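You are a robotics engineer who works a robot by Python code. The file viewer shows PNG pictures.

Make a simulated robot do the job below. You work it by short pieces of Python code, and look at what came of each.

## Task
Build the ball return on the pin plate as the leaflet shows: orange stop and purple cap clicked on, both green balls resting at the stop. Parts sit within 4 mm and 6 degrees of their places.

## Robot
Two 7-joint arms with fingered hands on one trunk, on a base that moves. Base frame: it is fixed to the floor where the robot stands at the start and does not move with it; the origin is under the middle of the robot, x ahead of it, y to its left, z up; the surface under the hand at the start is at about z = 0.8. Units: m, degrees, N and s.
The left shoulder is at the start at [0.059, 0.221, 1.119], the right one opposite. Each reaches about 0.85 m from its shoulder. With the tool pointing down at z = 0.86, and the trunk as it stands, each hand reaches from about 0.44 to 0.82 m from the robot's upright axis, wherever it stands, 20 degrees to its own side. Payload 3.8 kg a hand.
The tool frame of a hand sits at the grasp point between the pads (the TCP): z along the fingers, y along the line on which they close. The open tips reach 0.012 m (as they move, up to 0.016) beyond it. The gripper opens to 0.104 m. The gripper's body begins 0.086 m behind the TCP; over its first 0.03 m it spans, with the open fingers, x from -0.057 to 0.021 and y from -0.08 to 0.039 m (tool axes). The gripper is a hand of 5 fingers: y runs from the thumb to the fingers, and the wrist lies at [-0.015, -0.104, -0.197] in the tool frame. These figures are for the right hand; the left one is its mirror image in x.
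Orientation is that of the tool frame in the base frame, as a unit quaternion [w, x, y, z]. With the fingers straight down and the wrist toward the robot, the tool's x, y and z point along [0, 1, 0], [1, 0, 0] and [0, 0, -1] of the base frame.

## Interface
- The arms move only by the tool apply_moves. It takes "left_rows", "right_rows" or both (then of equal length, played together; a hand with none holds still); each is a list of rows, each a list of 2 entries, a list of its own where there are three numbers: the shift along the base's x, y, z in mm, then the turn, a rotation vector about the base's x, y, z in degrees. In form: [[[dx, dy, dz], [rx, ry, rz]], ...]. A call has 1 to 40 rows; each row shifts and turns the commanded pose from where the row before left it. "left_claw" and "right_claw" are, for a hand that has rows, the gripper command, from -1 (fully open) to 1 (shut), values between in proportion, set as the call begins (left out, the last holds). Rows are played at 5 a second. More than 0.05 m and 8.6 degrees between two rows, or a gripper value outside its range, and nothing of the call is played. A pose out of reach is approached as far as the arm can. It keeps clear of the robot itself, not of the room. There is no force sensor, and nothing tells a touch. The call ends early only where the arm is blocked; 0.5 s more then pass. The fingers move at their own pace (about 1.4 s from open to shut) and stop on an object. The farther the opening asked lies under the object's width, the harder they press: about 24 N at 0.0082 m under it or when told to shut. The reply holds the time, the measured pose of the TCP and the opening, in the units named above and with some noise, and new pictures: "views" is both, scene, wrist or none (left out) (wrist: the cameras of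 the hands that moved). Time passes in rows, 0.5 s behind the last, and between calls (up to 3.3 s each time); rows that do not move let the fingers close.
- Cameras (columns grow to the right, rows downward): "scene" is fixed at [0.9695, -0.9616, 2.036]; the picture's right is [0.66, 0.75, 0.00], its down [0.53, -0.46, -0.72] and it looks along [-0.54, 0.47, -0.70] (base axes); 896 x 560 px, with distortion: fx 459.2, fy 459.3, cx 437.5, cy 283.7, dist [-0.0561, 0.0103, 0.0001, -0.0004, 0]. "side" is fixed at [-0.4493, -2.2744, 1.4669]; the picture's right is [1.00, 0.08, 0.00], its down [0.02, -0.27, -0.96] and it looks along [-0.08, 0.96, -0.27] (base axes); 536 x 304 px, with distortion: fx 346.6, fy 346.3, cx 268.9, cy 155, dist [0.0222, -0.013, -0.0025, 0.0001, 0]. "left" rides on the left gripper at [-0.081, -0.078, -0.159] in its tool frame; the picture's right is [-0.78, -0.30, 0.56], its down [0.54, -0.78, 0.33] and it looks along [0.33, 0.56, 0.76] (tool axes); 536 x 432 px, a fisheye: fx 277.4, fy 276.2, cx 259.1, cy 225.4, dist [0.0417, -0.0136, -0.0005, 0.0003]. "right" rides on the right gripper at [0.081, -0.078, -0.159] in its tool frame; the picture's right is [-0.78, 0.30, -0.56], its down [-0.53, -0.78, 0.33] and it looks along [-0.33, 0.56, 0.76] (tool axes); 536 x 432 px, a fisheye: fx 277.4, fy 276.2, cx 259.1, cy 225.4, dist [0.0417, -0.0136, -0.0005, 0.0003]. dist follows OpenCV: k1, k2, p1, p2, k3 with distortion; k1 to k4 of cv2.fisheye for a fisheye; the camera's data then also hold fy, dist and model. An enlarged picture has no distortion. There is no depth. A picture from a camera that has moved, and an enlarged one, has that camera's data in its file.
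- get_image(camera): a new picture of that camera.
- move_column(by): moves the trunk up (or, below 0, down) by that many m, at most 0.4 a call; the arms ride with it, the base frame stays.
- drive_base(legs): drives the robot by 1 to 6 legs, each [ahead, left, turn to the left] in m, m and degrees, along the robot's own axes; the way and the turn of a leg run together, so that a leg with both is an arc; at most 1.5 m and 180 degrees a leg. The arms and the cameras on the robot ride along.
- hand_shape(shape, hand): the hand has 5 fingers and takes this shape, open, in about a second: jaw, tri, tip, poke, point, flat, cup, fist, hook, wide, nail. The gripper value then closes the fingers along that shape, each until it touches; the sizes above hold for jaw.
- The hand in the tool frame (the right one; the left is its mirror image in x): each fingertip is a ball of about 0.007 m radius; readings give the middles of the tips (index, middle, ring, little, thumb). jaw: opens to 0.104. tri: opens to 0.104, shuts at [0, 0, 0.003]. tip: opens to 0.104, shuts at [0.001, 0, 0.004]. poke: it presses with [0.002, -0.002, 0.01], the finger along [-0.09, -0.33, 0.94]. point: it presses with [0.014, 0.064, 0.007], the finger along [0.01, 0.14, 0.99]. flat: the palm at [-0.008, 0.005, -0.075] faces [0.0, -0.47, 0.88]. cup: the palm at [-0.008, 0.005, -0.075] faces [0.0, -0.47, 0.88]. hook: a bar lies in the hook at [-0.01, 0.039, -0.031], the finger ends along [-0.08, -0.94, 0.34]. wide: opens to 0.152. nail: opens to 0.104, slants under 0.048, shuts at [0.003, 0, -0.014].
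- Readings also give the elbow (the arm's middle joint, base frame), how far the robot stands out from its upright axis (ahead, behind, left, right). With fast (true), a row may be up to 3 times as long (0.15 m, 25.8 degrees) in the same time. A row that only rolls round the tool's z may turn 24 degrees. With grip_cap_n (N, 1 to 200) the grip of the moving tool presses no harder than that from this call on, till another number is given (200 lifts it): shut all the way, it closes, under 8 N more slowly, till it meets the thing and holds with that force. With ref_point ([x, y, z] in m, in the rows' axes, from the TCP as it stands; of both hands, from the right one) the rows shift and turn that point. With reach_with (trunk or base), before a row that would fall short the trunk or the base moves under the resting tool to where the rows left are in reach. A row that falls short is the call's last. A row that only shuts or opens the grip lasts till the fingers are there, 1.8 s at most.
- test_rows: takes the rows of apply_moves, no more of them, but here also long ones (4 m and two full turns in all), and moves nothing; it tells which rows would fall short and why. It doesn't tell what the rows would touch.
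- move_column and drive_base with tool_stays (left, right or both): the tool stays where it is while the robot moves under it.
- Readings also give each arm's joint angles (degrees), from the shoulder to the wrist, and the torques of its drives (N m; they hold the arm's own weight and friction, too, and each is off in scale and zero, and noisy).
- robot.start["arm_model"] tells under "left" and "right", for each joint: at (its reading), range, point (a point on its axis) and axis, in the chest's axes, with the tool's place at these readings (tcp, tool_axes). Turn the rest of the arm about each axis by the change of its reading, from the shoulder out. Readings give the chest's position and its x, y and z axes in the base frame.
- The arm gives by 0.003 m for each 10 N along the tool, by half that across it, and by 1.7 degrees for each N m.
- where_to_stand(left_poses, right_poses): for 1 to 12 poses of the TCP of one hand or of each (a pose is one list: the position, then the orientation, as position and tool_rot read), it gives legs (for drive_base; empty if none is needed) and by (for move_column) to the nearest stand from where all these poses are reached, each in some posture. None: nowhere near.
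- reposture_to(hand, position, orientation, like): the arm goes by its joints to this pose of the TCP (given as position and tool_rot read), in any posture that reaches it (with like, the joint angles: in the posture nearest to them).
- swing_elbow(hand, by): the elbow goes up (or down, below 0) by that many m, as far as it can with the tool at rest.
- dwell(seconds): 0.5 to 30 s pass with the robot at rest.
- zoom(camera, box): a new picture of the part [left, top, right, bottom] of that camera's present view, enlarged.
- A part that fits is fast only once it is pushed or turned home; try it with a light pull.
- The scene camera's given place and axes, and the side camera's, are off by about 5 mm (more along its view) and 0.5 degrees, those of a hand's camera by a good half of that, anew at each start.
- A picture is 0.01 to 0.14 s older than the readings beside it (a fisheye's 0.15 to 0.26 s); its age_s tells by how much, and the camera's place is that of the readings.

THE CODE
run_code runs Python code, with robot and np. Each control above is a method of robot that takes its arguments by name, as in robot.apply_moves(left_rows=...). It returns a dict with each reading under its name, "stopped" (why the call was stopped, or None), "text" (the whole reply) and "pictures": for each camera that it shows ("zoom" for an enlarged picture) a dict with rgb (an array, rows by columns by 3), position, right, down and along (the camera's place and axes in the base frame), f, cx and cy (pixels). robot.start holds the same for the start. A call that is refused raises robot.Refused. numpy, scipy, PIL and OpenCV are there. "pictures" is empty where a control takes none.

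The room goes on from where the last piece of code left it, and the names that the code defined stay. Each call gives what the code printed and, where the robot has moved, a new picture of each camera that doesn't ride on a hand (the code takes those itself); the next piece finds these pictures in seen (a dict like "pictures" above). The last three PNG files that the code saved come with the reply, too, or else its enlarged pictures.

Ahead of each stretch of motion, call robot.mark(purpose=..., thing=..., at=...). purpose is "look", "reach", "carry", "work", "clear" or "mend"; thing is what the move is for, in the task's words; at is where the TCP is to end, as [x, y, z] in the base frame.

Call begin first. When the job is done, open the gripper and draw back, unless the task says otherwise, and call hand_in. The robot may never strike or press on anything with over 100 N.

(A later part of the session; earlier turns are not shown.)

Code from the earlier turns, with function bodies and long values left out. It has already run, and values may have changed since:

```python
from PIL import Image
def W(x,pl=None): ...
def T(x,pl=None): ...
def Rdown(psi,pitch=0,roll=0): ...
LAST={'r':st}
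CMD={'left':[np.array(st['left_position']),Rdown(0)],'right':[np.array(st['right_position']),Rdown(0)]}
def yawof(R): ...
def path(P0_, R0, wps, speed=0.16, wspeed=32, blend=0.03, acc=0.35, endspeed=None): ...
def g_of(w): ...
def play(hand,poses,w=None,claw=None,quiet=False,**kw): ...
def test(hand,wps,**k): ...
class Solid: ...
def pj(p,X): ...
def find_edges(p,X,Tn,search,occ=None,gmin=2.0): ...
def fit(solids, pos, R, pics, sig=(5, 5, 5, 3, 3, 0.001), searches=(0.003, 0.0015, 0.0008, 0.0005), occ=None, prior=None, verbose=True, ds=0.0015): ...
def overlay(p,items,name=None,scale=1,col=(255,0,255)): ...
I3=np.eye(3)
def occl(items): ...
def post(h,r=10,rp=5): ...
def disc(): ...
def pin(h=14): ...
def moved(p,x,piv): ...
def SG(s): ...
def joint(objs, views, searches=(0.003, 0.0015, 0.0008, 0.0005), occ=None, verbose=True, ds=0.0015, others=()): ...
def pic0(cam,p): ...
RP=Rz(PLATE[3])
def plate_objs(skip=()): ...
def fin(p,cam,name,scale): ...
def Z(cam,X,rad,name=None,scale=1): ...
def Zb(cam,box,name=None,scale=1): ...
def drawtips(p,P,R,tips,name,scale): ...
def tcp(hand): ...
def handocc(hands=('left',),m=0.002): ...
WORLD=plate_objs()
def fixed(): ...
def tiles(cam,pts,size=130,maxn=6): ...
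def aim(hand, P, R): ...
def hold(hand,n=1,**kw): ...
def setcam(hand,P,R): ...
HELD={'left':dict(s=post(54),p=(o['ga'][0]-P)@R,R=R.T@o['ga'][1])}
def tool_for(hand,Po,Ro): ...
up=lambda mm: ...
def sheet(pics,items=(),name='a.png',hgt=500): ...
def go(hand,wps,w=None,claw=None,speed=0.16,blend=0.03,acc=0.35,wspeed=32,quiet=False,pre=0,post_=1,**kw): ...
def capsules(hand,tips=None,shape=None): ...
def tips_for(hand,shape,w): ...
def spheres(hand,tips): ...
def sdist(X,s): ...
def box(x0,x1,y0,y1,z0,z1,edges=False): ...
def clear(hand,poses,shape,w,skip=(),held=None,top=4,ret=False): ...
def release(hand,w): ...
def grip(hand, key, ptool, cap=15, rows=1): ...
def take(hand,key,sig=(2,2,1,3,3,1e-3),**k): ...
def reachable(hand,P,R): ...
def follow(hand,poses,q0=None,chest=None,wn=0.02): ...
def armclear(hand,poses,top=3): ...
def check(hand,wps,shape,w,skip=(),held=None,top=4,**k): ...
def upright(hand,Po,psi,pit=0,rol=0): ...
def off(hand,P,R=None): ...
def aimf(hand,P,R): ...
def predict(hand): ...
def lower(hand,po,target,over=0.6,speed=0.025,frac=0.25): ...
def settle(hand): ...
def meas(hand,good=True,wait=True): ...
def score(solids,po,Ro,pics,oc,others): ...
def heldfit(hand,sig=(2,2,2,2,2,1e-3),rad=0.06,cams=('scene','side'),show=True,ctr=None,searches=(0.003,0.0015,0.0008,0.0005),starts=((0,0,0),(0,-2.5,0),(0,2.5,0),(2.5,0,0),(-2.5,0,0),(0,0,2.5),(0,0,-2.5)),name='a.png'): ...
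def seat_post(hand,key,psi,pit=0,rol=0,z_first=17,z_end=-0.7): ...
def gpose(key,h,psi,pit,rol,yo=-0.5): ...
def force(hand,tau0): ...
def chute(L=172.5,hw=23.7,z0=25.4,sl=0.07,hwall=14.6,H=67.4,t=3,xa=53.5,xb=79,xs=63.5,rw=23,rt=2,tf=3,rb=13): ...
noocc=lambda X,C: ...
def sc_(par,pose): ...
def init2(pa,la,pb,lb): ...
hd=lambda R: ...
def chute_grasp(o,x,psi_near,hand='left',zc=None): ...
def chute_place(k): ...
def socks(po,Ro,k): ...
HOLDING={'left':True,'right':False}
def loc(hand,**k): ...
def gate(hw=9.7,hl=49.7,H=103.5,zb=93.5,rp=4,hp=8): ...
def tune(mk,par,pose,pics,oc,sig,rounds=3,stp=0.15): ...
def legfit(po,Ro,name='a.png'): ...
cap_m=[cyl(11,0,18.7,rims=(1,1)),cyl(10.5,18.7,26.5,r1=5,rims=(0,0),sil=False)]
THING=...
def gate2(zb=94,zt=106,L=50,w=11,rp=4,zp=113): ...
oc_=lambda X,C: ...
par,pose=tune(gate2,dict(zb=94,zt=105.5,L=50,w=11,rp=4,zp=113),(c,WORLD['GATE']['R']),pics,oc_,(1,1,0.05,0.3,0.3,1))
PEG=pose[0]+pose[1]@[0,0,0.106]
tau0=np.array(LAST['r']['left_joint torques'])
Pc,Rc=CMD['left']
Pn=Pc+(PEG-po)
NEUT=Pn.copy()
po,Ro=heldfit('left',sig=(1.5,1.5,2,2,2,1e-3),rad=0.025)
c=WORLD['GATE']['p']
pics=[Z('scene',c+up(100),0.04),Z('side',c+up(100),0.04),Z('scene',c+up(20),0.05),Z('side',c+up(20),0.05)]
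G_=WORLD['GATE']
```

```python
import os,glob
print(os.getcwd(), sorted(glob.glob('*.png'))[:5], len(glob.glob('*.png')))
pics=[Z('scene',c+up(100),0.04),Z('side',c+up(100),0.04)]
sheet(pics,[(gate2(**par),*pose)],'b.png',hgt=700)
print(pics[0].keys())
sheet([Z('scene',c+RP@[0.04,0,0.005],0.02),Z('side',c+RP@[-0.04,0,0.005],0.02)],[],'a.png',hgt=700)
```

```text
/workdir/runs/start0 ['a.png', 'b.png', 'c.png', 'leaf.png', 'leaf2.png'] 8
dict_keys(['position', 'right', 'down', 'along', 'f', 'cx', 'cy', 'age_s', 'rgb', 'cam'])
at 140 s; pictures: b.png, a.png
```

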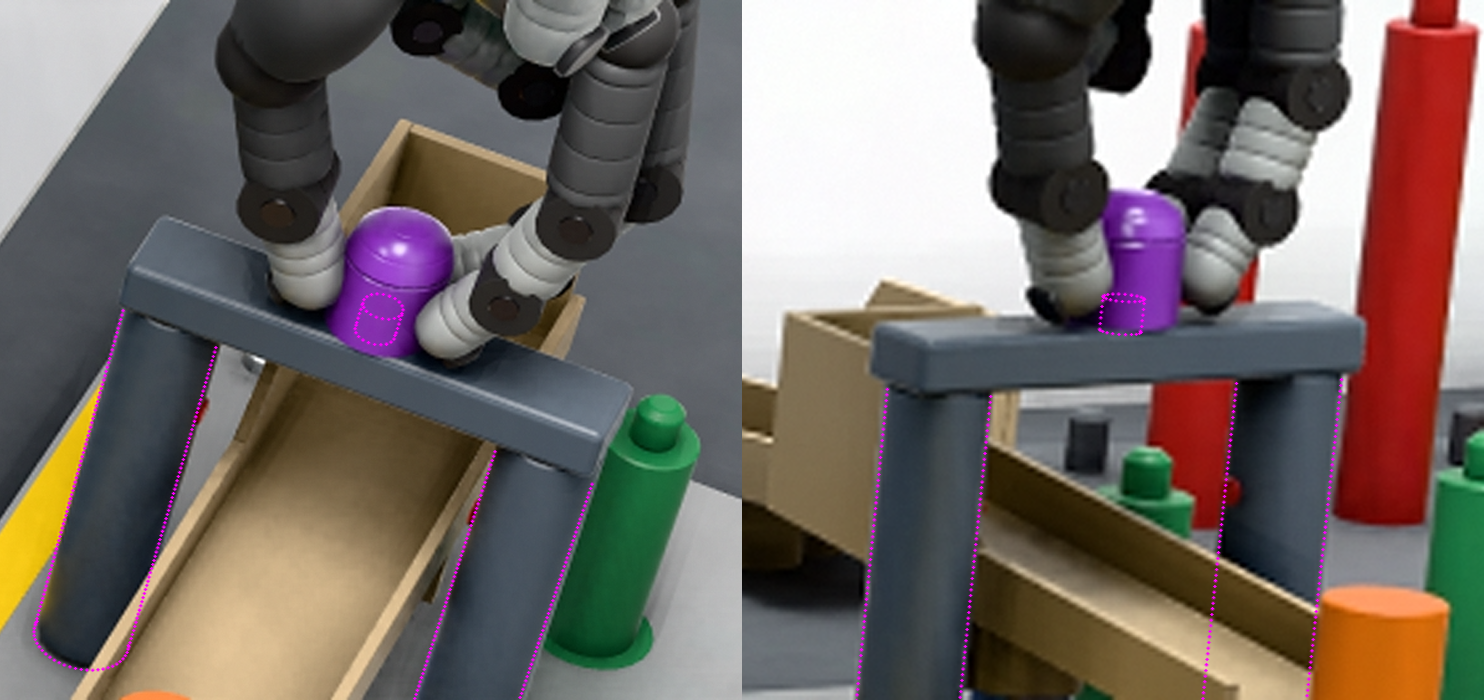

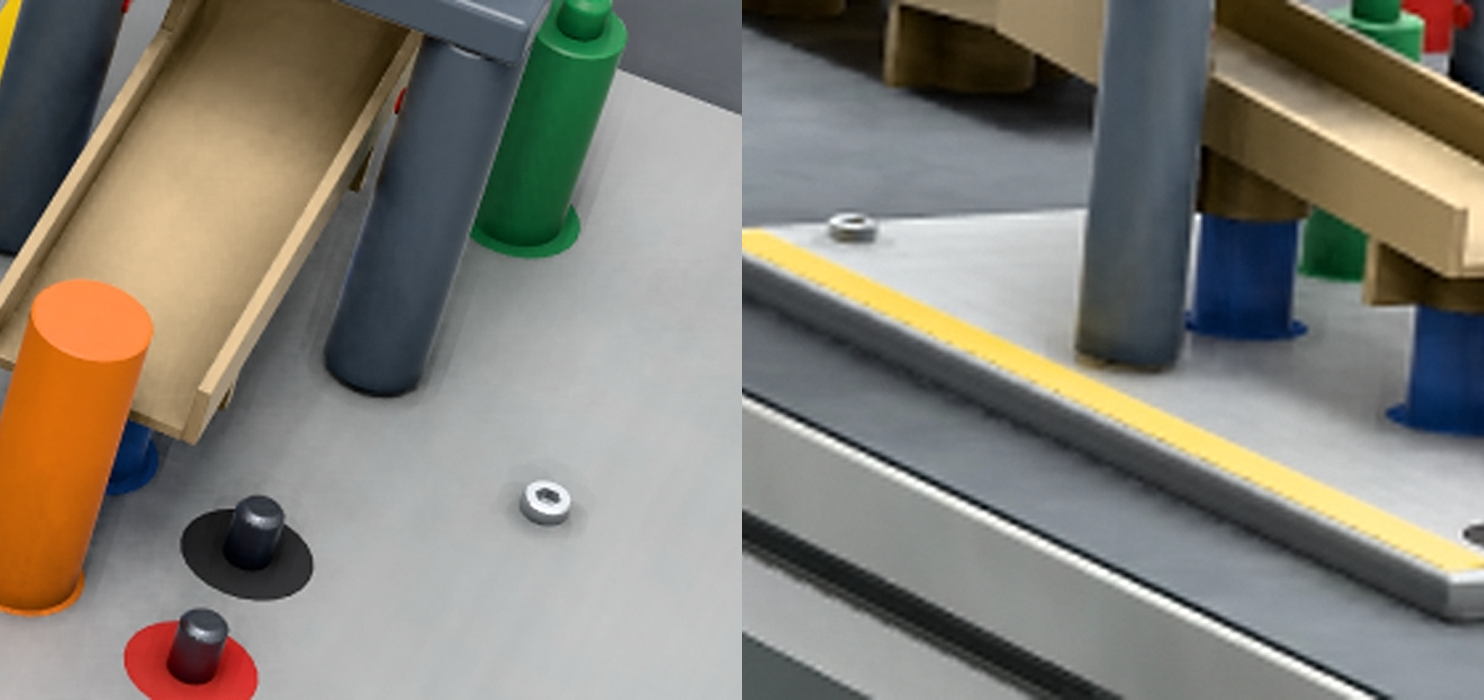

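```python
robot.mark(purpose='work',thing=THING,at=(NEUT-up(2.5)).tolist())
r=go('left',[(NEUT-up(2.5),Rc)],speed=0.02,acc=0.2,post_=0); print(force('left',tau0))
WORLD['CAP']=dict(s=cap_m,p=PEG.copy(),R=I3)
Pg,Rg=chute_grasp(WORLD['cA'],88,15); print(T(Pg)*1000,yawof(Rg))
ag=aimf('left',Pg,Rg); Pc,Rc=CMD['left']
wps=[(Pc+up(40),Rc),(W([-0.04,0.20,0.15]),Rdown(20)),(ag[0]+up(60),ag[1]),ag]
check('left',wps,'tri',0.062,blend=0.04,top=6)
hA=dict(s=WORLD['cA']['s'],p=(WORLD['cA']['p']-Pg)@Rg,R=Rg.T@WORLD['cA']['R'])
Pt_,Rt_=chute_place('green'); R2=Rt_@hA['R'].T; P2=Pt_-R2@hA['p']; print(T(P2)*1000,yawof(R2))
for dv in (0,-3,-6):
    clear('left',[(P2+RP@[0,dv/1000,0.06],R2),(P2+RP@[0,dv/1000,0.011],R2)],'tri',0.046,held=hA,top=5)
wps2=wps+[(Pg+up(110),Rg),(W([0.015,0.19,0.15]),Rdown(60)),(P2+up(50),R2),(P2,R2)]
test('left',wps2,speed=0.3,wspeed=40); armclear('left',path(*CMD['left'],wps2))
```

```text
t 140.7 stopped None | P [0.3752 0.3235 0.9293] T [-85.6  24.4 119. ] yaw 30.4 | meas-cmd mm [-1.1 -0.   4.3] deg [-0.22 -0.14  0.27] | grip 0.0135
  q [-15.0, 69.0, -2.9, 136.8, 24.2, -80.2, 77.7] tau [4.44, 7.28, 5.93, 3.07, -0.43, 0.04, -0.06] elbowT [-383.  284.  327.] chest [-0.0149, 0.0002, 1.2482]
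[ 0.9796 -0.3145  2.3607]
[  5.3845 323.7128  19.4789] 15.41289292563151
clear: hand-GATE -2.2 @0.00 [0, -38, 2]; hand-cA 6.1 @0.98 [0, -38, 2]; hand-CAP 17.5 @0.04 [0, -38, 2]; hand-table 18.1 @1.00 [9, 38, 4]; hand-rack 26.5 @1.00 [4, 50, -9]; hand-ra 35.6 @0.84 [-15, 49, -35]
arm: [(52, 'wall'), (115, 'cA'), (148, 'CAP')] end q [-14.  51.  26.  77.  62. -49. -14.] elbowT [-414.  252.  263.] max err 0.0000 min margin 5
16 rows: every row is in reach
[21.   86.   83.44] 105.21569106168539
clear: part-CB -0.4 @1.00 [85, 23, 3]; part-G1 1.0 @1.00 [-26, 3, 29]; part-G2 1.0 @1.00 [54, 3, 29]; part-GATE 28.6 @0.57 [42, -25, -1]; hand-G1 32.7 @1.00 [-9, 30, 3]
clear: part-CB 0.7 @1.00 [85, 23, 17]; part-G1 1.0 @1.00 [-26, 7, 29]; part-G2 1.0 @1.00 [54, 7, 29]; part-GATE 25.6 @0.57 [56, -25, 0]; hand-G1 30.8 @1.00 [-9, 30, 3]
clear: part-G1 1.0 @1.00 [-26, 7, 29]; part-G2 1.0 @1.00 [54, 7, 29]; part-CB 3.7 @1.00 [85, 23, 17]; part-GATE 22.6 @0.57 [56, -25, 0]; part-CAP 28.5 @0.14 [85, -25, 17]
26 rows: every row is in reach
arm: [(52, 'wall'), (118, 'CAP'), (120, 'GATE')] end q [  56.   56.  -66.   89.   44. -109.  133.] elbowT [-240.  194.  334.] max err 0.0230 min margin 1
at 141 s; pictures: scene, side
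```

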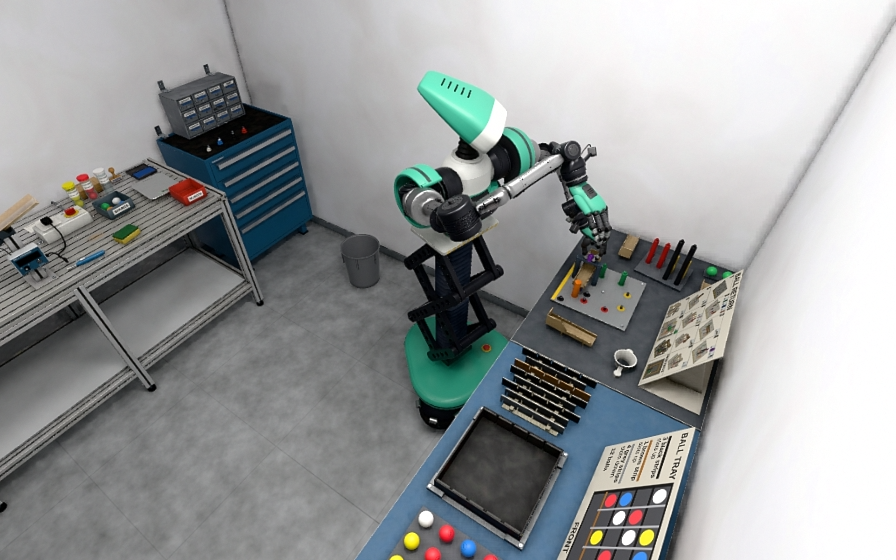

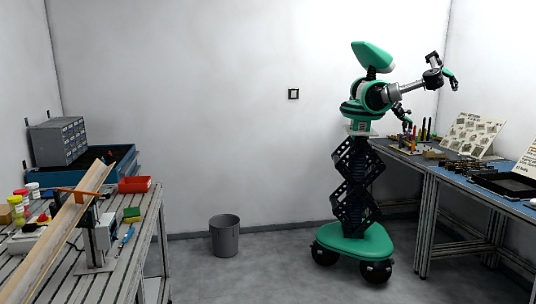

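```python
robot.mark(purpose='clear',thing=THING,at=(NEUT-up(0.8)).tolist())
r=play('left',[(NEUT-up(0.8),Rc)],w=0.030,quiet=True); HOLDING['left']=False; HELD.pop('left'); THING='chute for the green posts'
Pc,Rc=CMD['left']
wps=[(Pc+up(40),Rc),(W([-0.04,0.20,0.15]),Rdown(20)),(ag[0]+up(65),ag[1]),(ag[0]+up(18),ag[1])]
robot.mark(purpose='reach',thing=THING,at=ag[0].tolist())
r=go('left',wps,w=0.062,blend=0.04,post_=0)
P,R=meas('left')
oA=WORLD['cA']; c=oA['p']+oA['R']@[0.085,0,0.025]
pics=[Z('left',c,0.1),Z('scene',c,0.1),Z('side',c,0.1)]
others=[(o_['s'],o_['p'],o_['R']) for k,o_ in WORLD.items() if not o_.get('flat') and k!='cA']
oo=joint({'c':dict(s=oA['s'],p=oA['p'],R=oA['R'],sig=(1.5,1.5,0.2,0.05,0.05,1))},{p['cam']:dict(pics=[p]) for p in pics},occ=handocc(('left','right')),searches=(0.002,0.001,0.0005),others=others)['c']
sheet(pics,[(oA['s'],*oo)],'a.png')
c=WORLD['GATE']['p']; sheet([Z('scene',c+up(100),0.04),Z('side',c+up(100),0.04)],[(gate2(**par),*pose),(cap_m,PEG,I3)],'b.png',hgt=700)
```

```text
t 145.1 stopped None | P [0.3823 0.6362 0.8498] T [  3.4 324.3  39.5] yaw 15.5 | meas-cmd mm [-0.9 -0.1  2. ] deg [-0.22 -0.06  0.1 ] | grip 0.0623
  q [-26.2, 62.9, 23.5, 79.5, 72.3, -41.4, -7.0] tau [5.48, 11.91, 7.33, 3.0, 0.19, 0.89, -0.06] elbowT [-415.  284.  314.] chest [-0.0147, 0.0007, 1.248]
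loc left T [  5.21 324.02  37.91] true-cmd [0.94 0.13 0.35] [-0.13 -0.39  0.25] true-read [ 1.76  0.22 -1.73] step [-0.51  0.81 -0.69] [-0.02 -0.11  0.27] 5 tiles
c T [  4.99 235.39 -10.3 ] d [ 0.37 -0.23 -0.34] [-0.07 -0.03  0.82] sd [0.06 0.06 0.05] [0.03 0.04 0.03] {'left': '319/626', 'scene': '663/901', 'side': '222/566'}
at 146 s; pictures: scene, side, a.png, b.png
```

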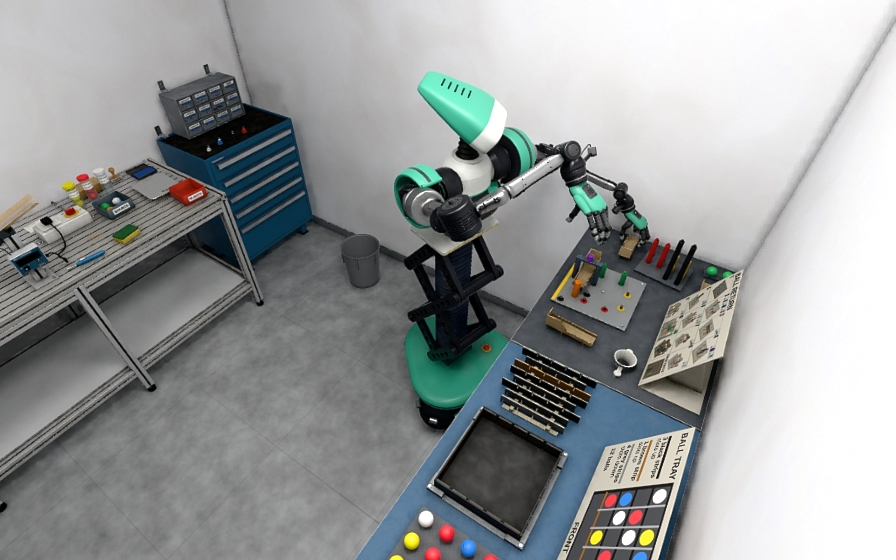

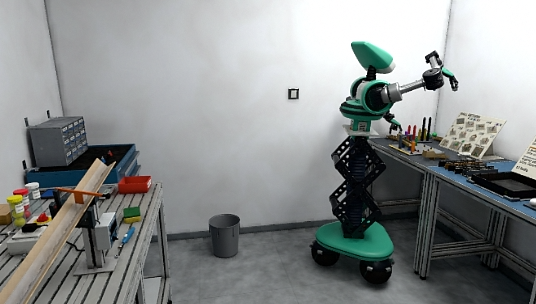

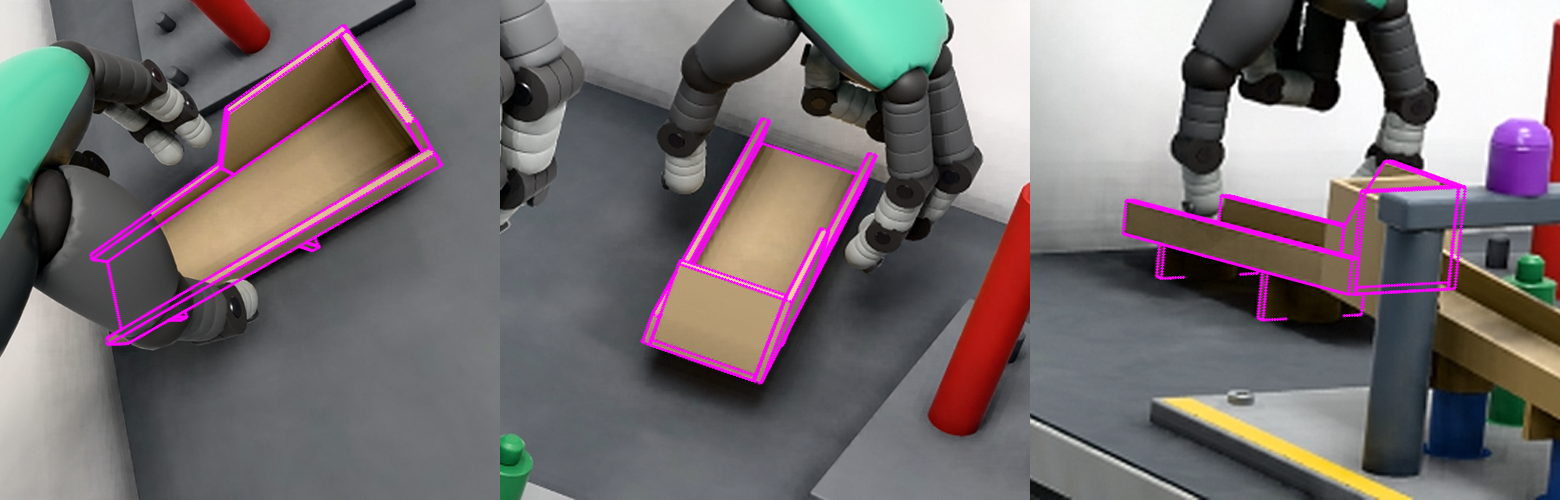

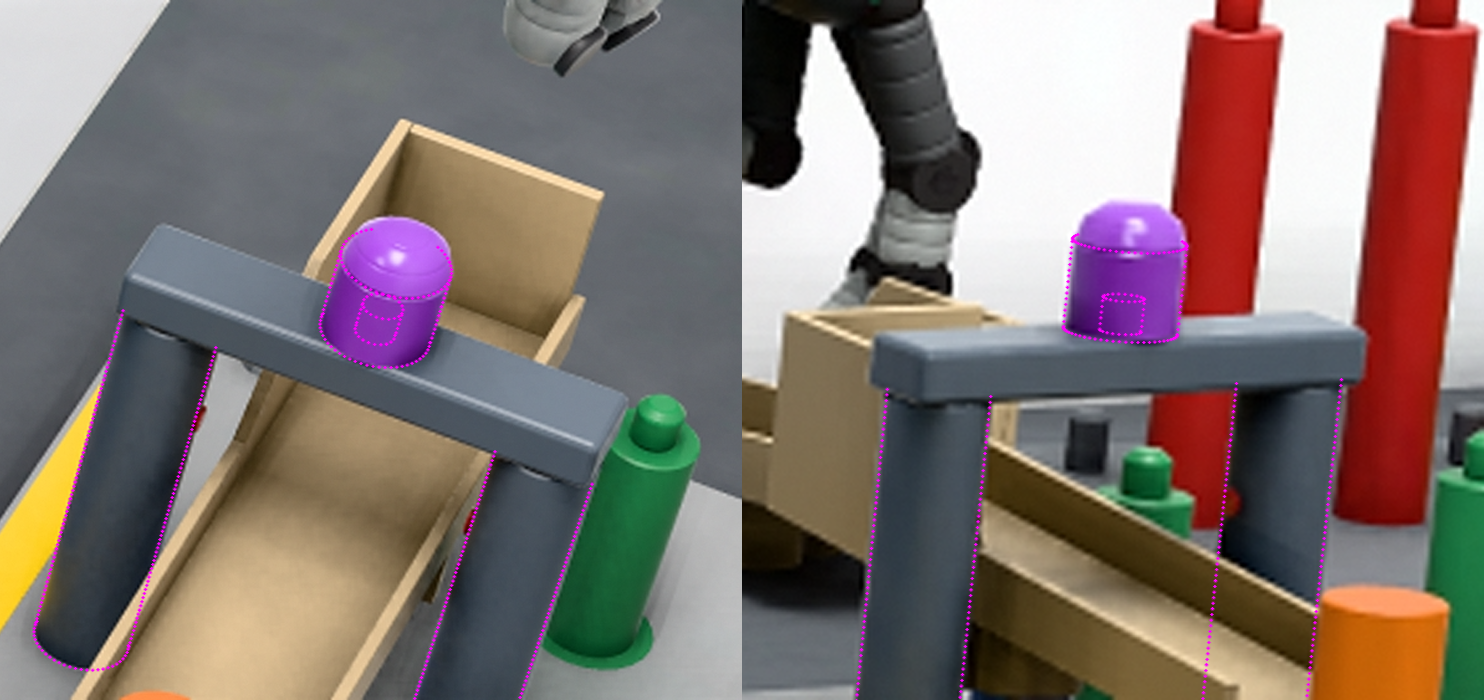

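```python
WORLD['cA']['p'],WORLD['cA']['R']=oo[0].copy(),oo[1].copy()
Pg,Rg=chute_grasp(WORLD['cA'],88,15); ag=aim('left',Pg,Rg)
r=go('left',[ag],speed=0.06,post_=0)
r=hold('left',1,claw=1,grip_cap_n=15); robot.dwell(seconds=0.7)
po,Ro=take('left','cA',sig=(2,2,1,2,2,2),rad=0.1,starts=((0,0,0),(0,-2,0),(0,2,0))); HOLDING['left']=True
print(LAST['r']['left_fingertips'])
Pt_,Rt_=chute_place('green'); Pc,Rc=CMD['left']
ah=aimf('left',*tool_for('left',Pt_+RP@[0.003,-0.005,0.028],Rt_))
wps=[(Pc+up(75),Rc),(W([0.0,0.23,0.135]),Rdown(40)),(W([0.02,0.12,0.135]),Rdown(90)),(ah[0]+up(18),ah[1]),ah]
check('left',wps,'tri',0.046,held=HELD['left'],blend=0.03,top=8)
```

```text
t 146.6 stopped None | P [0.3818 0.6359 0.83  ] T [  2.8 324.1  19.7] yaw 16.1 | meas-cmd mm [-0.8  0.4  1.1] deg [-0.31 -0.25  0.12] | grip 0.0623
  q [-23.3, 62.0, 19.5, 77.4, 71.8, -39.4, -7.4] tau [5.24, 12.25, 7.56, 2.83, 0.07, 0.82, -0.08] elbowT [-413.  280.  307.] chest [-0.0148, 0.0006, 1.248]
t 147.9 stopped None | P [0.3816 0.6361 0.8296] T [  2.6 324.4  19.3] yaw 16.1 | meas-cmd mm [-1.   0.6  0.7] deg [-0.4  -0.19  0.12] | grip 0.0432
  q [-23.4, 62.0, 19.5, 77.4, 71.7, -39.4, -7.4] tau [5.53, 12.06, 7.32, 3.1, 0.1, 0.89, -0.07] elbowT [-413.  280.  307.] chest [-0.0147, 0.0008, 1.248]
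loc left T [  4.59 323.53  18.74] true-cmd [1.07 0.28 0.07] [-0.19 -0.44  0.19] true-read [ 2.09 -0.3  -0.6 ] step [-0.11  0.25 -0.3 ] [-0.06 -0.05 -0.05] 4 tiles
held T [  3.17 234.97 -10.31] d [-0.04 -0.02  0.  ] [-0.01  0.02 -0.01] sd [0.08 0.07 0.07] [0.05 0.09 0.03] {'left': '393/593', 'scene': '529/775', 'side': '190/488'}
held in tool [-88.49  -2.91  29.17] tilt(T) [ 0.22 -0.01] yawT 90.90 score 1225/1928
[[-0.0084, 0.0289, 0.0042], [0.0089, 0.0284, 0.0035], [0.0246, -0.0069, -0.0584], [0.036, -0.0083, -0.0639], [0.0, -0.0296, 0.0024]]
clear: part-table -0.7 @0.00 [-26, 20, 29]; part-CB 6.0 @1.00 [84, 21, 16]; part-G1 16.5 @1.00 [-23, 1, 29]; part-G2 16.5 @1.00 [57, 1, 29]; hand-table 17.2 @0.00 [9, 30, 4]; part-GATE 22.4 @1.00 [56, -27, -1]; part-CAP 31.8 @0.98 [84, -27, 1]; hand-rack 31.9 @0.00 [4, 42, -9]
arm: [(54, 'wall'), (143, 'CAP'), (145, 'GATE')] end q [  59.   55.  -65.   90.   44. -112.  132.] elbowT [-234.  193.  341.] max err 0.0202 min margin 1
20 rows: every row is in reach
at 149 s; pictures: scene, side, a.png
```

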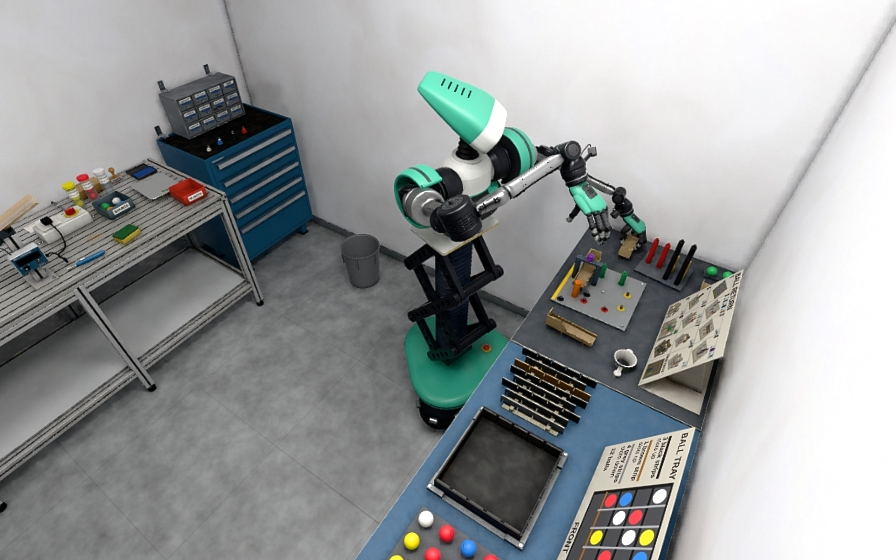

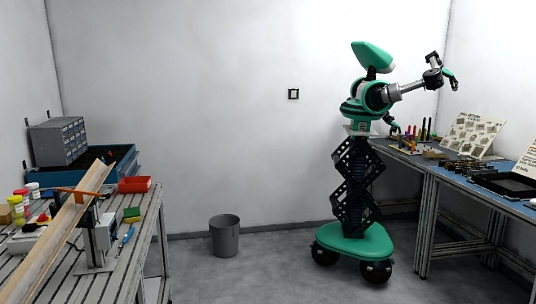

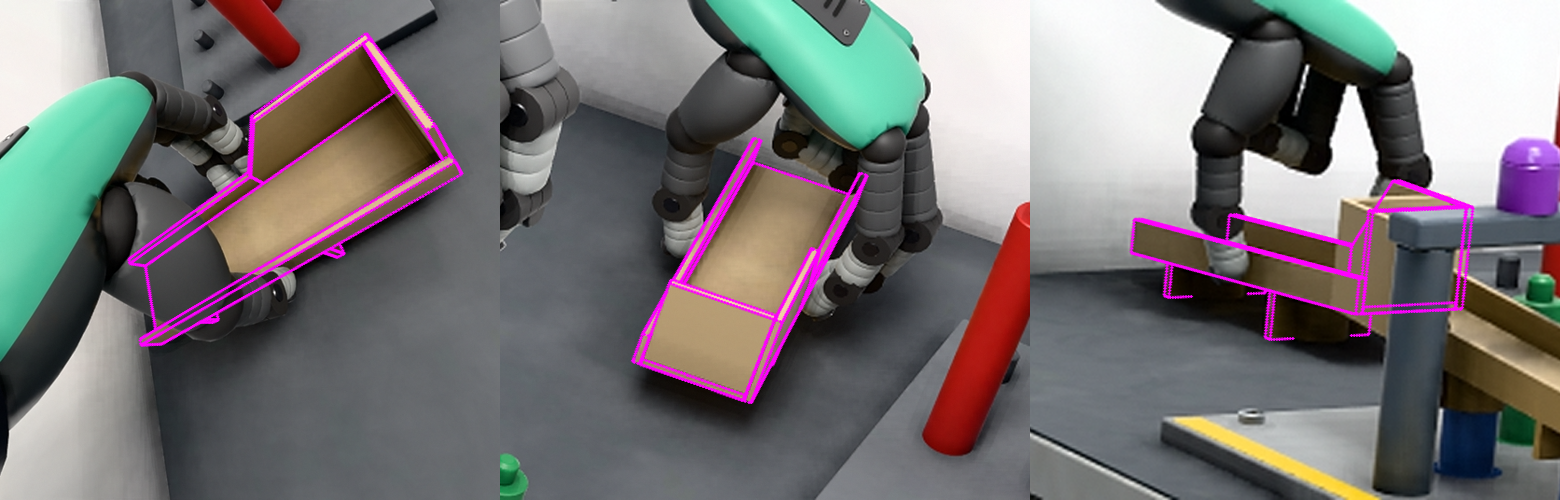

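```python
ah=aimf('left',*tool_for('left',Pt_+RP@[0.004,-0.006,0.026],Rt_))
wps=[(Pc+up(75),Rc),(W([0.0,0.23,0.135]),Rdown(40)),(W([0.02,0.12,0.135]),Rdown(90)),(ah[0]+up(20),ah[1]),ah]
robot.mark(purpose='carry',thing=THING,at=tool_for('left',Pt_,Rt_)[0].tolist())
r=go('left',wps,blend=0.03,speed=0.14,post_=0)
P,R=meas('left')
po,Ro=heldfit('left',sig=(2,2,2,2,2,2),rad=0.1,starts=((0,0,0),(0,-2,0),(0,2,0),(0,0,2)))
socks(po,Ro,'green')
```

```text
t 153.1 stopped None | P [0.4681 0.4075 0.9191] T [ 26.1  81.1 108.8] yaw 104.9 | meas-cmd mm [-1.3  0.4  1.2] deg [ 0.01 -0.09 -0.22] | grip 0.0414
  q [54.4, 54.1, -59.5, 90.0, 40.7, -113.7, 129.9] tau [12.88, 5.25, 7.22, 2.8, -0.62, -0.37, -0.05] elbowT [-240.  191.  330.] chest [-0.0157, 0.0004, 1.2481]
loc left T [ 25.7   80.52 108.84] true-cmd [-1.59 -0.27  1.25] [-0.21 -0.19 -0.11] true-read [-0.46 -0.56  0.1 ] step [ 1.78 -0.59  0.14] [-0.13 -0.15 -0.24] 6 tiles
held T [114.12  79.1   76.65] d [-0.02  0.03 -0.04] [0.03 0.02 0.01] sd [0.06 0.09 0.09] [0.08 0.05 0.07] {'left': '283/554', 'scene': '832/983', 'side': '140/689'}
held in tool [-88.32  -1.2   32.5 ] tilt(T) [ 0.88 -0.69] yawT -179.83 score 1321/2269
sockets off [array([ 5.1, -6.1, 23.6]), array([ 5.1, -6.3, 24.9])] rot [0.69 0.88 0.17]
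at 154 s; pictures: scene, side, a.png
```

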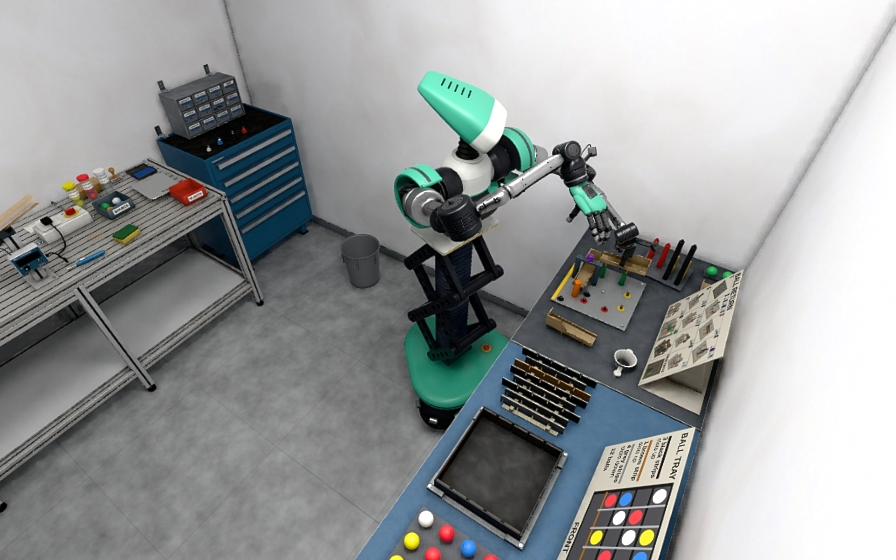

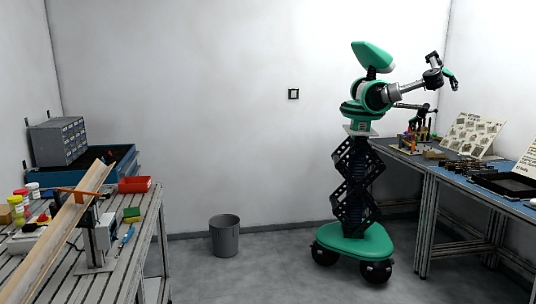

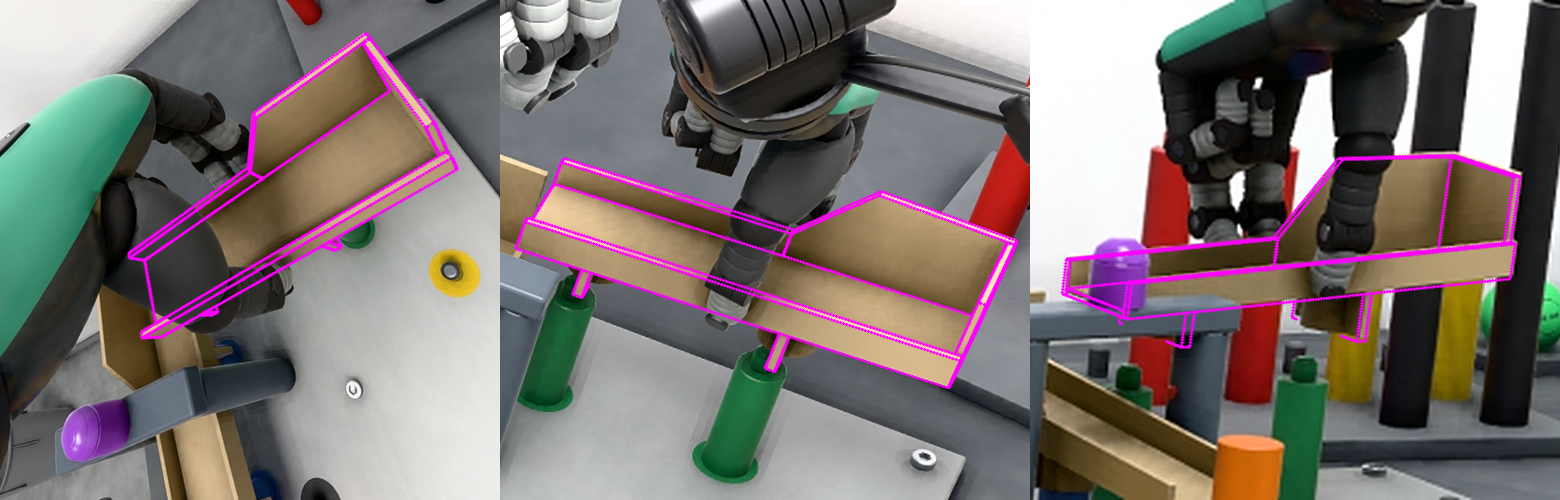

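```python
def chfit(hand,po,Ro,sig=(2,2,2,1.5,1.5,1.5),name='a.png',key='green',show=(0,1,2)):
    S=HELD[hand]['s']; others=[(o_['s'],o_['p'],o_['R']) for k,o_ in WORLD.items() if not o_.get('flat')]; oc=handocc(('left','right'))
    pics=[Z(hand,po+Ro@[0.05,0,0.03],0.07),Z('scene',po+Ro@[0.085,0,0.02],0.1),Z('side',po+Ro@[0.085,0,0.02],0.06),Z(hand,po+Ro@[0.14,0,0.02],0.05)]
    best=None
    for dz in (0,1.5,3,-1.5):
        o=joint({'c':dict(s=S,p=po+up(dz),R=Ro,sig=sig)},{p['cam']+str(i):dict(pics=[p]) for i,p in enumerate(pics)},occ=oc,searches=(0.0015,0.0008,0.0005),others=others,verbose=False)['c']
        sc=score(S,*o,pics,oc,others); print(dz,(T(o[0])*1000).round(2),sc)
        if best is None or sc[0]>best[0][0]: best=(sc,o)
    o=joint({'c':dict(s=S,p=best[1][0],R=best[1][1],sig=sig)},{p['cam']+str(i):dict(pics=[p]) for i,p in enumerate(pics)},occ=oc,searches=(0.0008,0.0005),others=others)['c']
    P,R=tcp(hand); h=HELD[hand]; h['p']=(o[0]-P)@R; h['R']=R.T@o[1]; print('in tool',(h['p']*1000).round(2))
    socks(*o,key); Image.fromarray(overlay(pics[2],[(S,*o)],None,2.6)).save(name); return o
po,Ro=chfit('left',po,Ro); print(LAST['r']['left_fingertips'])
```

```text
0 [114.08  79.13  76.53] (np.float64(1386.5159130552786), np.int64(2874))
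1.5 [114.15  78.31  77.23] (np.float64(1344.7559419980346), np.int64(2830))
3 [114.25  78.01  79.62] (np.float64(870.0859065207453), np.int64(2913))
-1.5 [114.06  79.19  76.44] (np.float64(1383.0899020156703), np.int64(2876))
c T [114.06  79.18  76.46] d [-0.03  0.04 -0.08] [0.01 0.03 0.02] sd [0.06 0.08 0.09] [0.07 0.05 0.05] {'left0': '300/524', 'scene1': '851/990', 'side2': '125/630', 'left3': '54/73'}
in tool [-88.25  -1.12  32.7 ]
sockets off [array([ 5.1, -6.3, 23.6]), array([ 5.1, -6.8, 25.1])] rot [0.6  1.06 0.4 ]
[[-0.0089, 0.0271, 0.0044], [0.0088, 0.0274, 0.0039], [0.0249, -0.0042, -0.0661], [0.0372, -0.0066, -0.0712], [0.0, -0.0296, 0.0024]]
at 154 s; pictures: a.png
```

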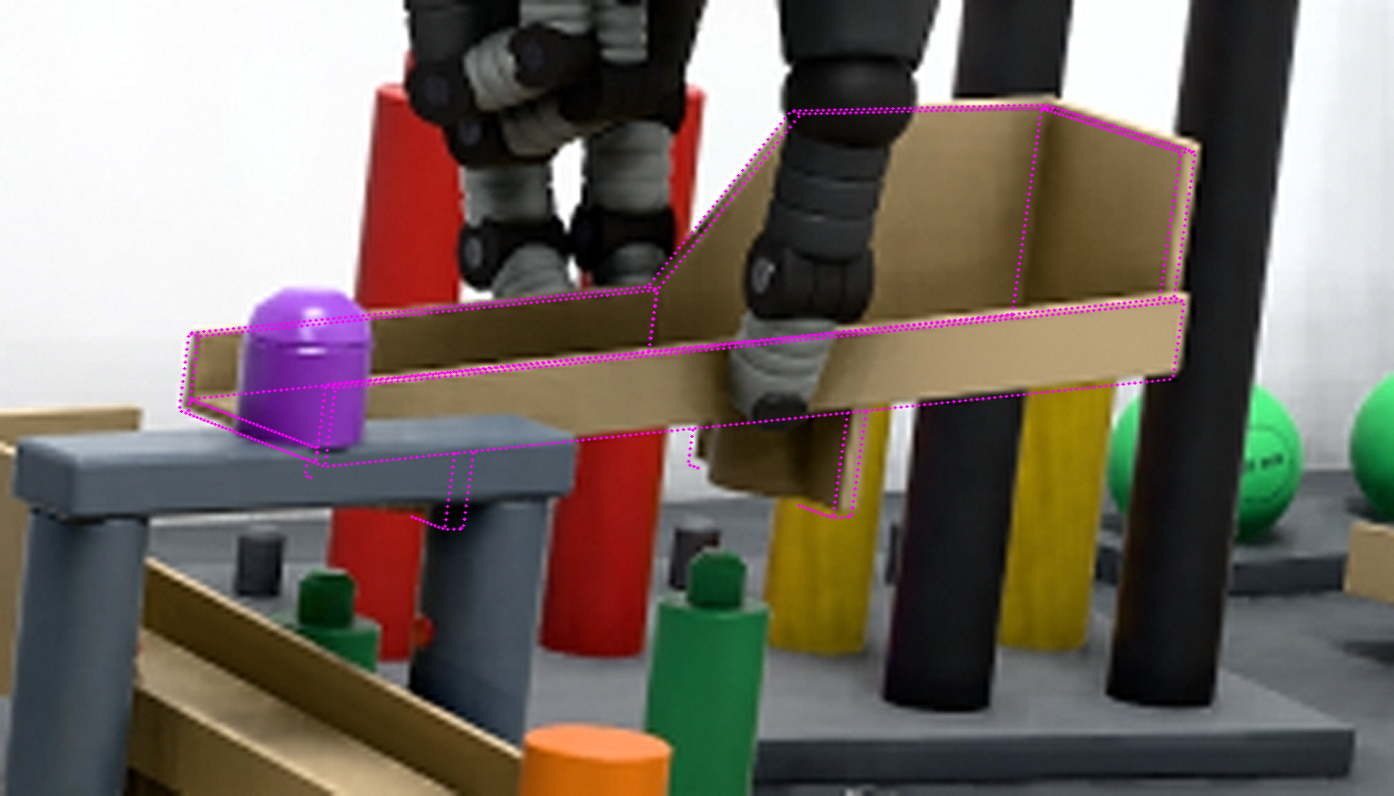

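```python
def fixfit(S,po,Ro,ctr,sig=(2,2,2,1.5,1.5,1.5),name='a.png',rads=(0.1,0.06),skip=(),starts=(0,1.5,3,-1.5),extra=()):
    others=[(o_['s'],o_['p'],o_['R']) for k,o_ in WORLD.items() if not o_.get('flat') and k not in skip]; oc=handocc(('left','right'))
    pics=[Z('scene',ctr,rads[0]),Z('side',ctr,rads[1])]+list(extra); best=None
    d=pics[0]['position']-ctr; d/=np.linalg.norm(d)
    V={p['cam']+str(i):dict(pics=[p]) for i,p in enumerate(pics)}
    for s_ in starts:
        o=joint({'c':dict(s=S,p=po+d*s_/1000,R=Ro,sig=sig)},V,occ=oc,searches=(0.002,0.001,0.0006),others=others,verbose=False)['c']
        sc=score(S,*o,pics,oc,others); print(s_,(T(o[0])*1000).round(2),'%.0f/%d'%sc)
        if best is None or sc[0]>best[0][0]: best=(sc,o)
    o=joint({'c':dict(s=S,p=best[1][0],R=best[1][1],sig=sig)},V,occ=oc,searches=(0.0008,0.0005),others=others)['c']
    ims=[overlay(p,[(S,*o)],None,780/p['rgb'].shape[1]) for p in pics[:2]]; h_=min(i.shape[0] for i in ims)
    Image.fromarray(np.hstack([i[(i.shape[0]-h_)//2:(i.shape[0]-h_)//2+h_] for i in ims])).save(name); return o
o=fixfit(HELD['left']['s'],po,Ro,po+Ro@[0.085,0,0.02]); socks(*o,'green')
print([(k,(T(WORLD[k]['p'])*1000).round(2)) for k in ('G1','G2','CB')])
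```

```text
0 [114.37  77.43  78.09] 1251/1719
1.5 [114.37  77.43  78.09] 1251/1718
3 [114.37  77.41  78.1 ] 1249/1718
-1.5 [114.36  77.44  78.09] 1249/1717
c T [114.37  77.41  78.11] d [ 0.01 -0.02  0.02] [ 0.01 -0.01 -0.01] sd [0.06 0.11 0.08] [0.07 0.05 0.07] {'scene0': '772/992', 'side1': '388/691'}
sockets off [array([ 5.4, -7.7, 25. ]), array([ 5.4, -7.8, 26.1])] rot [0.66 0.79 0.07]
[('G1', array([45., 85.,  0.])), ('G2', array([-35.,  85.,   0.])), ('CB', array([-84.76, 109.59,  24.53]))]
at 154 s; pictures: a.png
```

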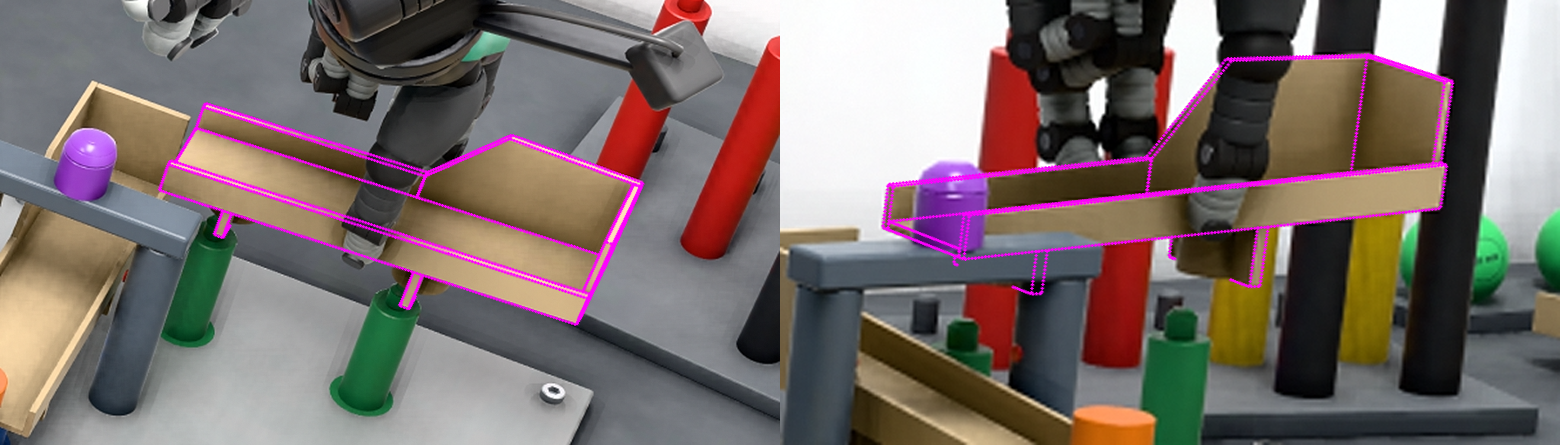

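```python
po,Ro=o; P,R=tcp('left'); h=HELD['left']; h['p']=(po-P)@R; h['R']=R.T@Ro
for du in (0,0.5,1,2):
  for z_ in (12,5,0):
    P2,R2=tool_for('left',Pt_+RP@[du/1000,0,z_/1000],Rt_)
    s_=clear('left',[(P2,R2),(P2,R2)],'tri',0.046,held=h,ret=True); print(du,z_,[(k[1],round(v[0]*1000,1),(v[2]*1000).round().tolist()) for k,v in s_ if k==('part','CB')])
```

```text
0 12 [('CB', np.float64(-0.4), [84.0, 20.0, 3.0])]
0 5 [('CB', np.float64(-0.4), [84.0, 18.0, 0.0])]
0 0 [('CB', np.float64(-0.3), [84.0, 18.0, 0.0])]
0.5 12 [('CB', np.float64(0.1), [84.0, 20.0, 3.0])]
0.5 5 [('CB', np.float64(0.1), [84.0, 18.0, 0.0])]
0.5 0 [('CB', np.float64(0.1), [84.0, 18.0, 0.0])]
1 12 [('CB', np.float64(0.6), [84.0, 20.0, 3.0])]
1 5 [('CB', np.float64(0.6), [84.0, 18.0, 0.0])]
1 0 [('CB', np.float64(0.6), [84.0, 18.0, 0.0])]
2 12 [('CB', np.float64(1.6), [84.0, 17.0, 1.0])]
2 5 [('CB', np.float64(1.6), [84.0, 17.0, 0.0])]
2 0 [('CB', np.float64(1.6), [84.0, 17.0, 0.0])]
at 154 s; pictures: none, as the robot has not moved
```

```python
a1=aim('left',*tool_for('left',Pt_+RP@[0.003,-0.002,0.0145],Rt_)); a2=aim('left',*tool_for('left',Pt_+RP@[0.0008,0,0.012],Rt_))
test('left',[a1,a2],speed=0.025,blend=0.003,acc=0.2,wspeed=10)
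r=go('left',[a1,a2],speed=0.025,blend=0.003,acc=0.2,wspeed=10,post_=0)
robot.dwell(seconds=0.5)
o=fixfit(h['s'],Pt_+RP@[0.0008,0,0.012],Rt_,Pt_+Rt_@[0.085,0,0.03],starts=(0,2,-2)); socks(*o,'green')
```

```text
4 rows: every row is in reach
t 154.9 stopped None | P [0.4616 0.4129 0.9059] T [21.3 88.  95.6] yaw 105.1 | meas-cmd mm [-0.9 -0.7  1.4] deg [ 0.   -0.25 -0.02] | grip 0.0414
  q [51.9, 55.9, -58.9, 91.3, 40.7, -110.8, 131.3] tau [12.37, 5.2, 7.13, 2.58, -0.62, -0.34, -0.06] elbowT [-247.  196.  330.] chest [-0.0157, 0.0004, 1.2481]
0 [110.61  85.11  66.13] 1129/1590
2 [110.62  85.05  66.16] 1125/1591
-2 [110.6   85.16  66.1 ] 1131/1590
c T [110.62  85.02  66.17] d [ 0.05 -0.13  0.08] [ 0.04 -0.   -0.03] sd [0.07 0.15 0.1 ] [0.08 0.05 0.07] {'scene0': '821/963', 'side1': '267/597'}
sockets off [array([ 1.6, -0.3, 11.9]), array([ 1.6, -0.7, 11.4])] rot [-0.12 -0.29  0.31]
at 155 s; pictures: scene, side, a.png
```

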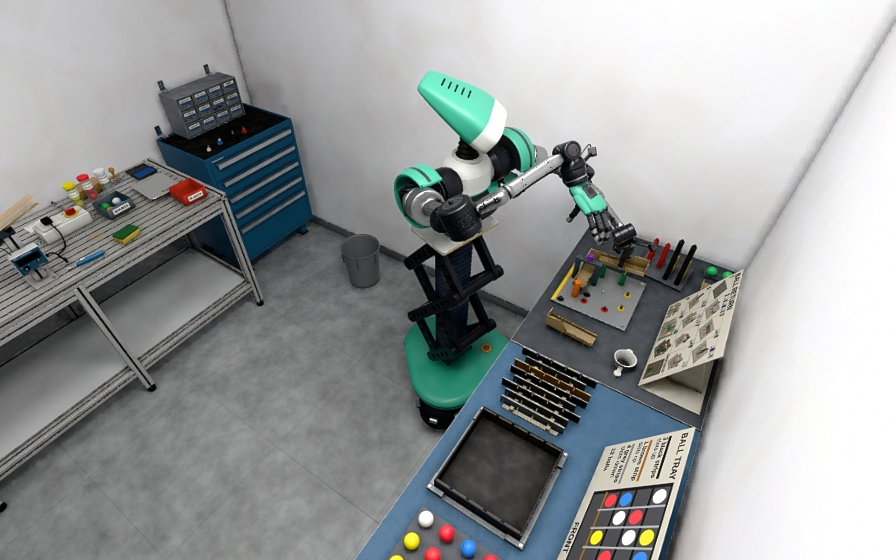

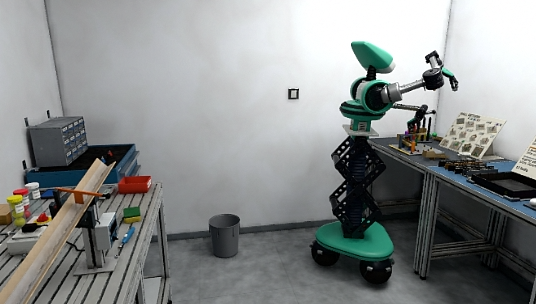

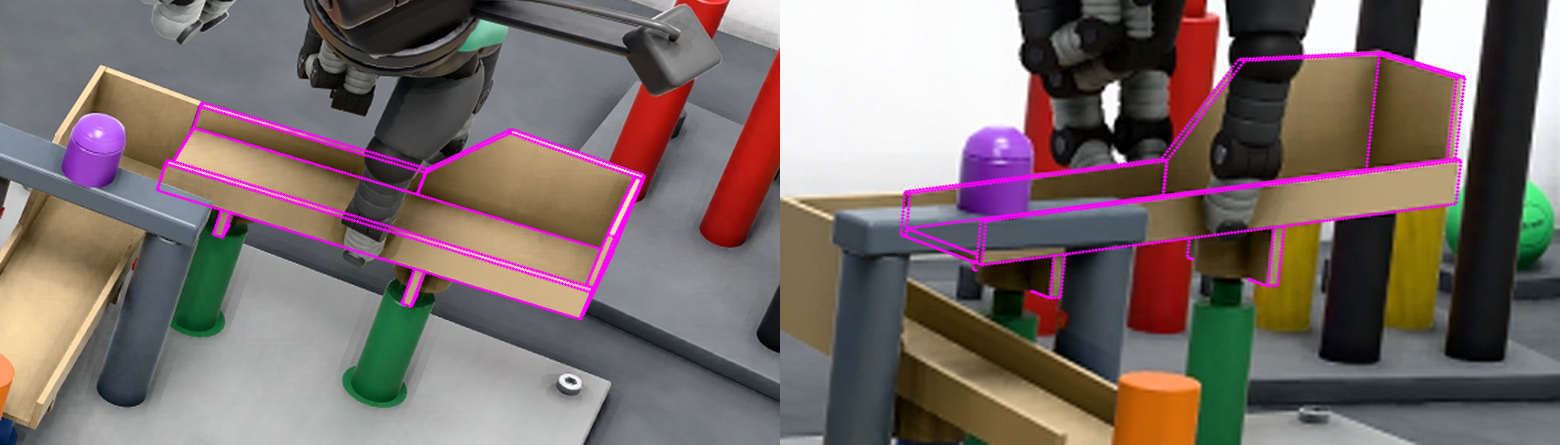

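```python
po,Ro=o; tau0=np.array(LAST['r']['left_joint torques']); Pc,Rc=CMD['left']
d=RP@np.array([-1.5,0.5,0])/1000
r=go('left',[(Pc+d-up(0.8),Rc),(Pc+d-up(12.8),Rc)],speed=0.02,blend=0.001,acc=0.2,post_=0)
robot.dwell(seconds=0.5); print(force('left',tau0))
o=fixfit(h['s'],Pt_,Rt_,Pt_+Rt_@[0.085,0,0.02],starts=(0,2,5)); socks(*o,'green')
```

```text
t 156.3 stopped None | P [0.4605 0.4132 0.8944] T [20.3 88.6 84.1] yaw 105.2 | meas-cmd mm [-0.4 -0.5  2.7] deg [ 0.   -0.25  0.1 ] | grip 0.0414
  q [50.9, 55.5, -59.2, 90.6, 40.2, -109.8, 131.8] tau [11.8, 4.55, 6.62, 2.09, -0.6, -0.21, -0.1] elbowT [-248.  196.  321.] chest [-0.0155, 0.0003, 1.2481]
[-1.2507 -0.1184  2.5846]
0 [109.17  85.35  55.08] 1185/1662
2 [109.17  85.34  55.07] 1185/1662
5 [109.18  85.28  55.12] 1184/1662
c T [109.17  85.38  55.03] d [-0.01  0.03 -0.04] [0.02 0.02 0.01] sd [0.06 0.13 0.09] [0.08 0.04 0.06] {'scene0': '762/938', 'side1': '342/649'}
sockets off [array([0.2, 0.1, 1. ]), array([ 0.2, -0.3,  1. ])] rot [-0.14 -0.02  0.28]
at 157 s; pictures: scene, side, a.png
```

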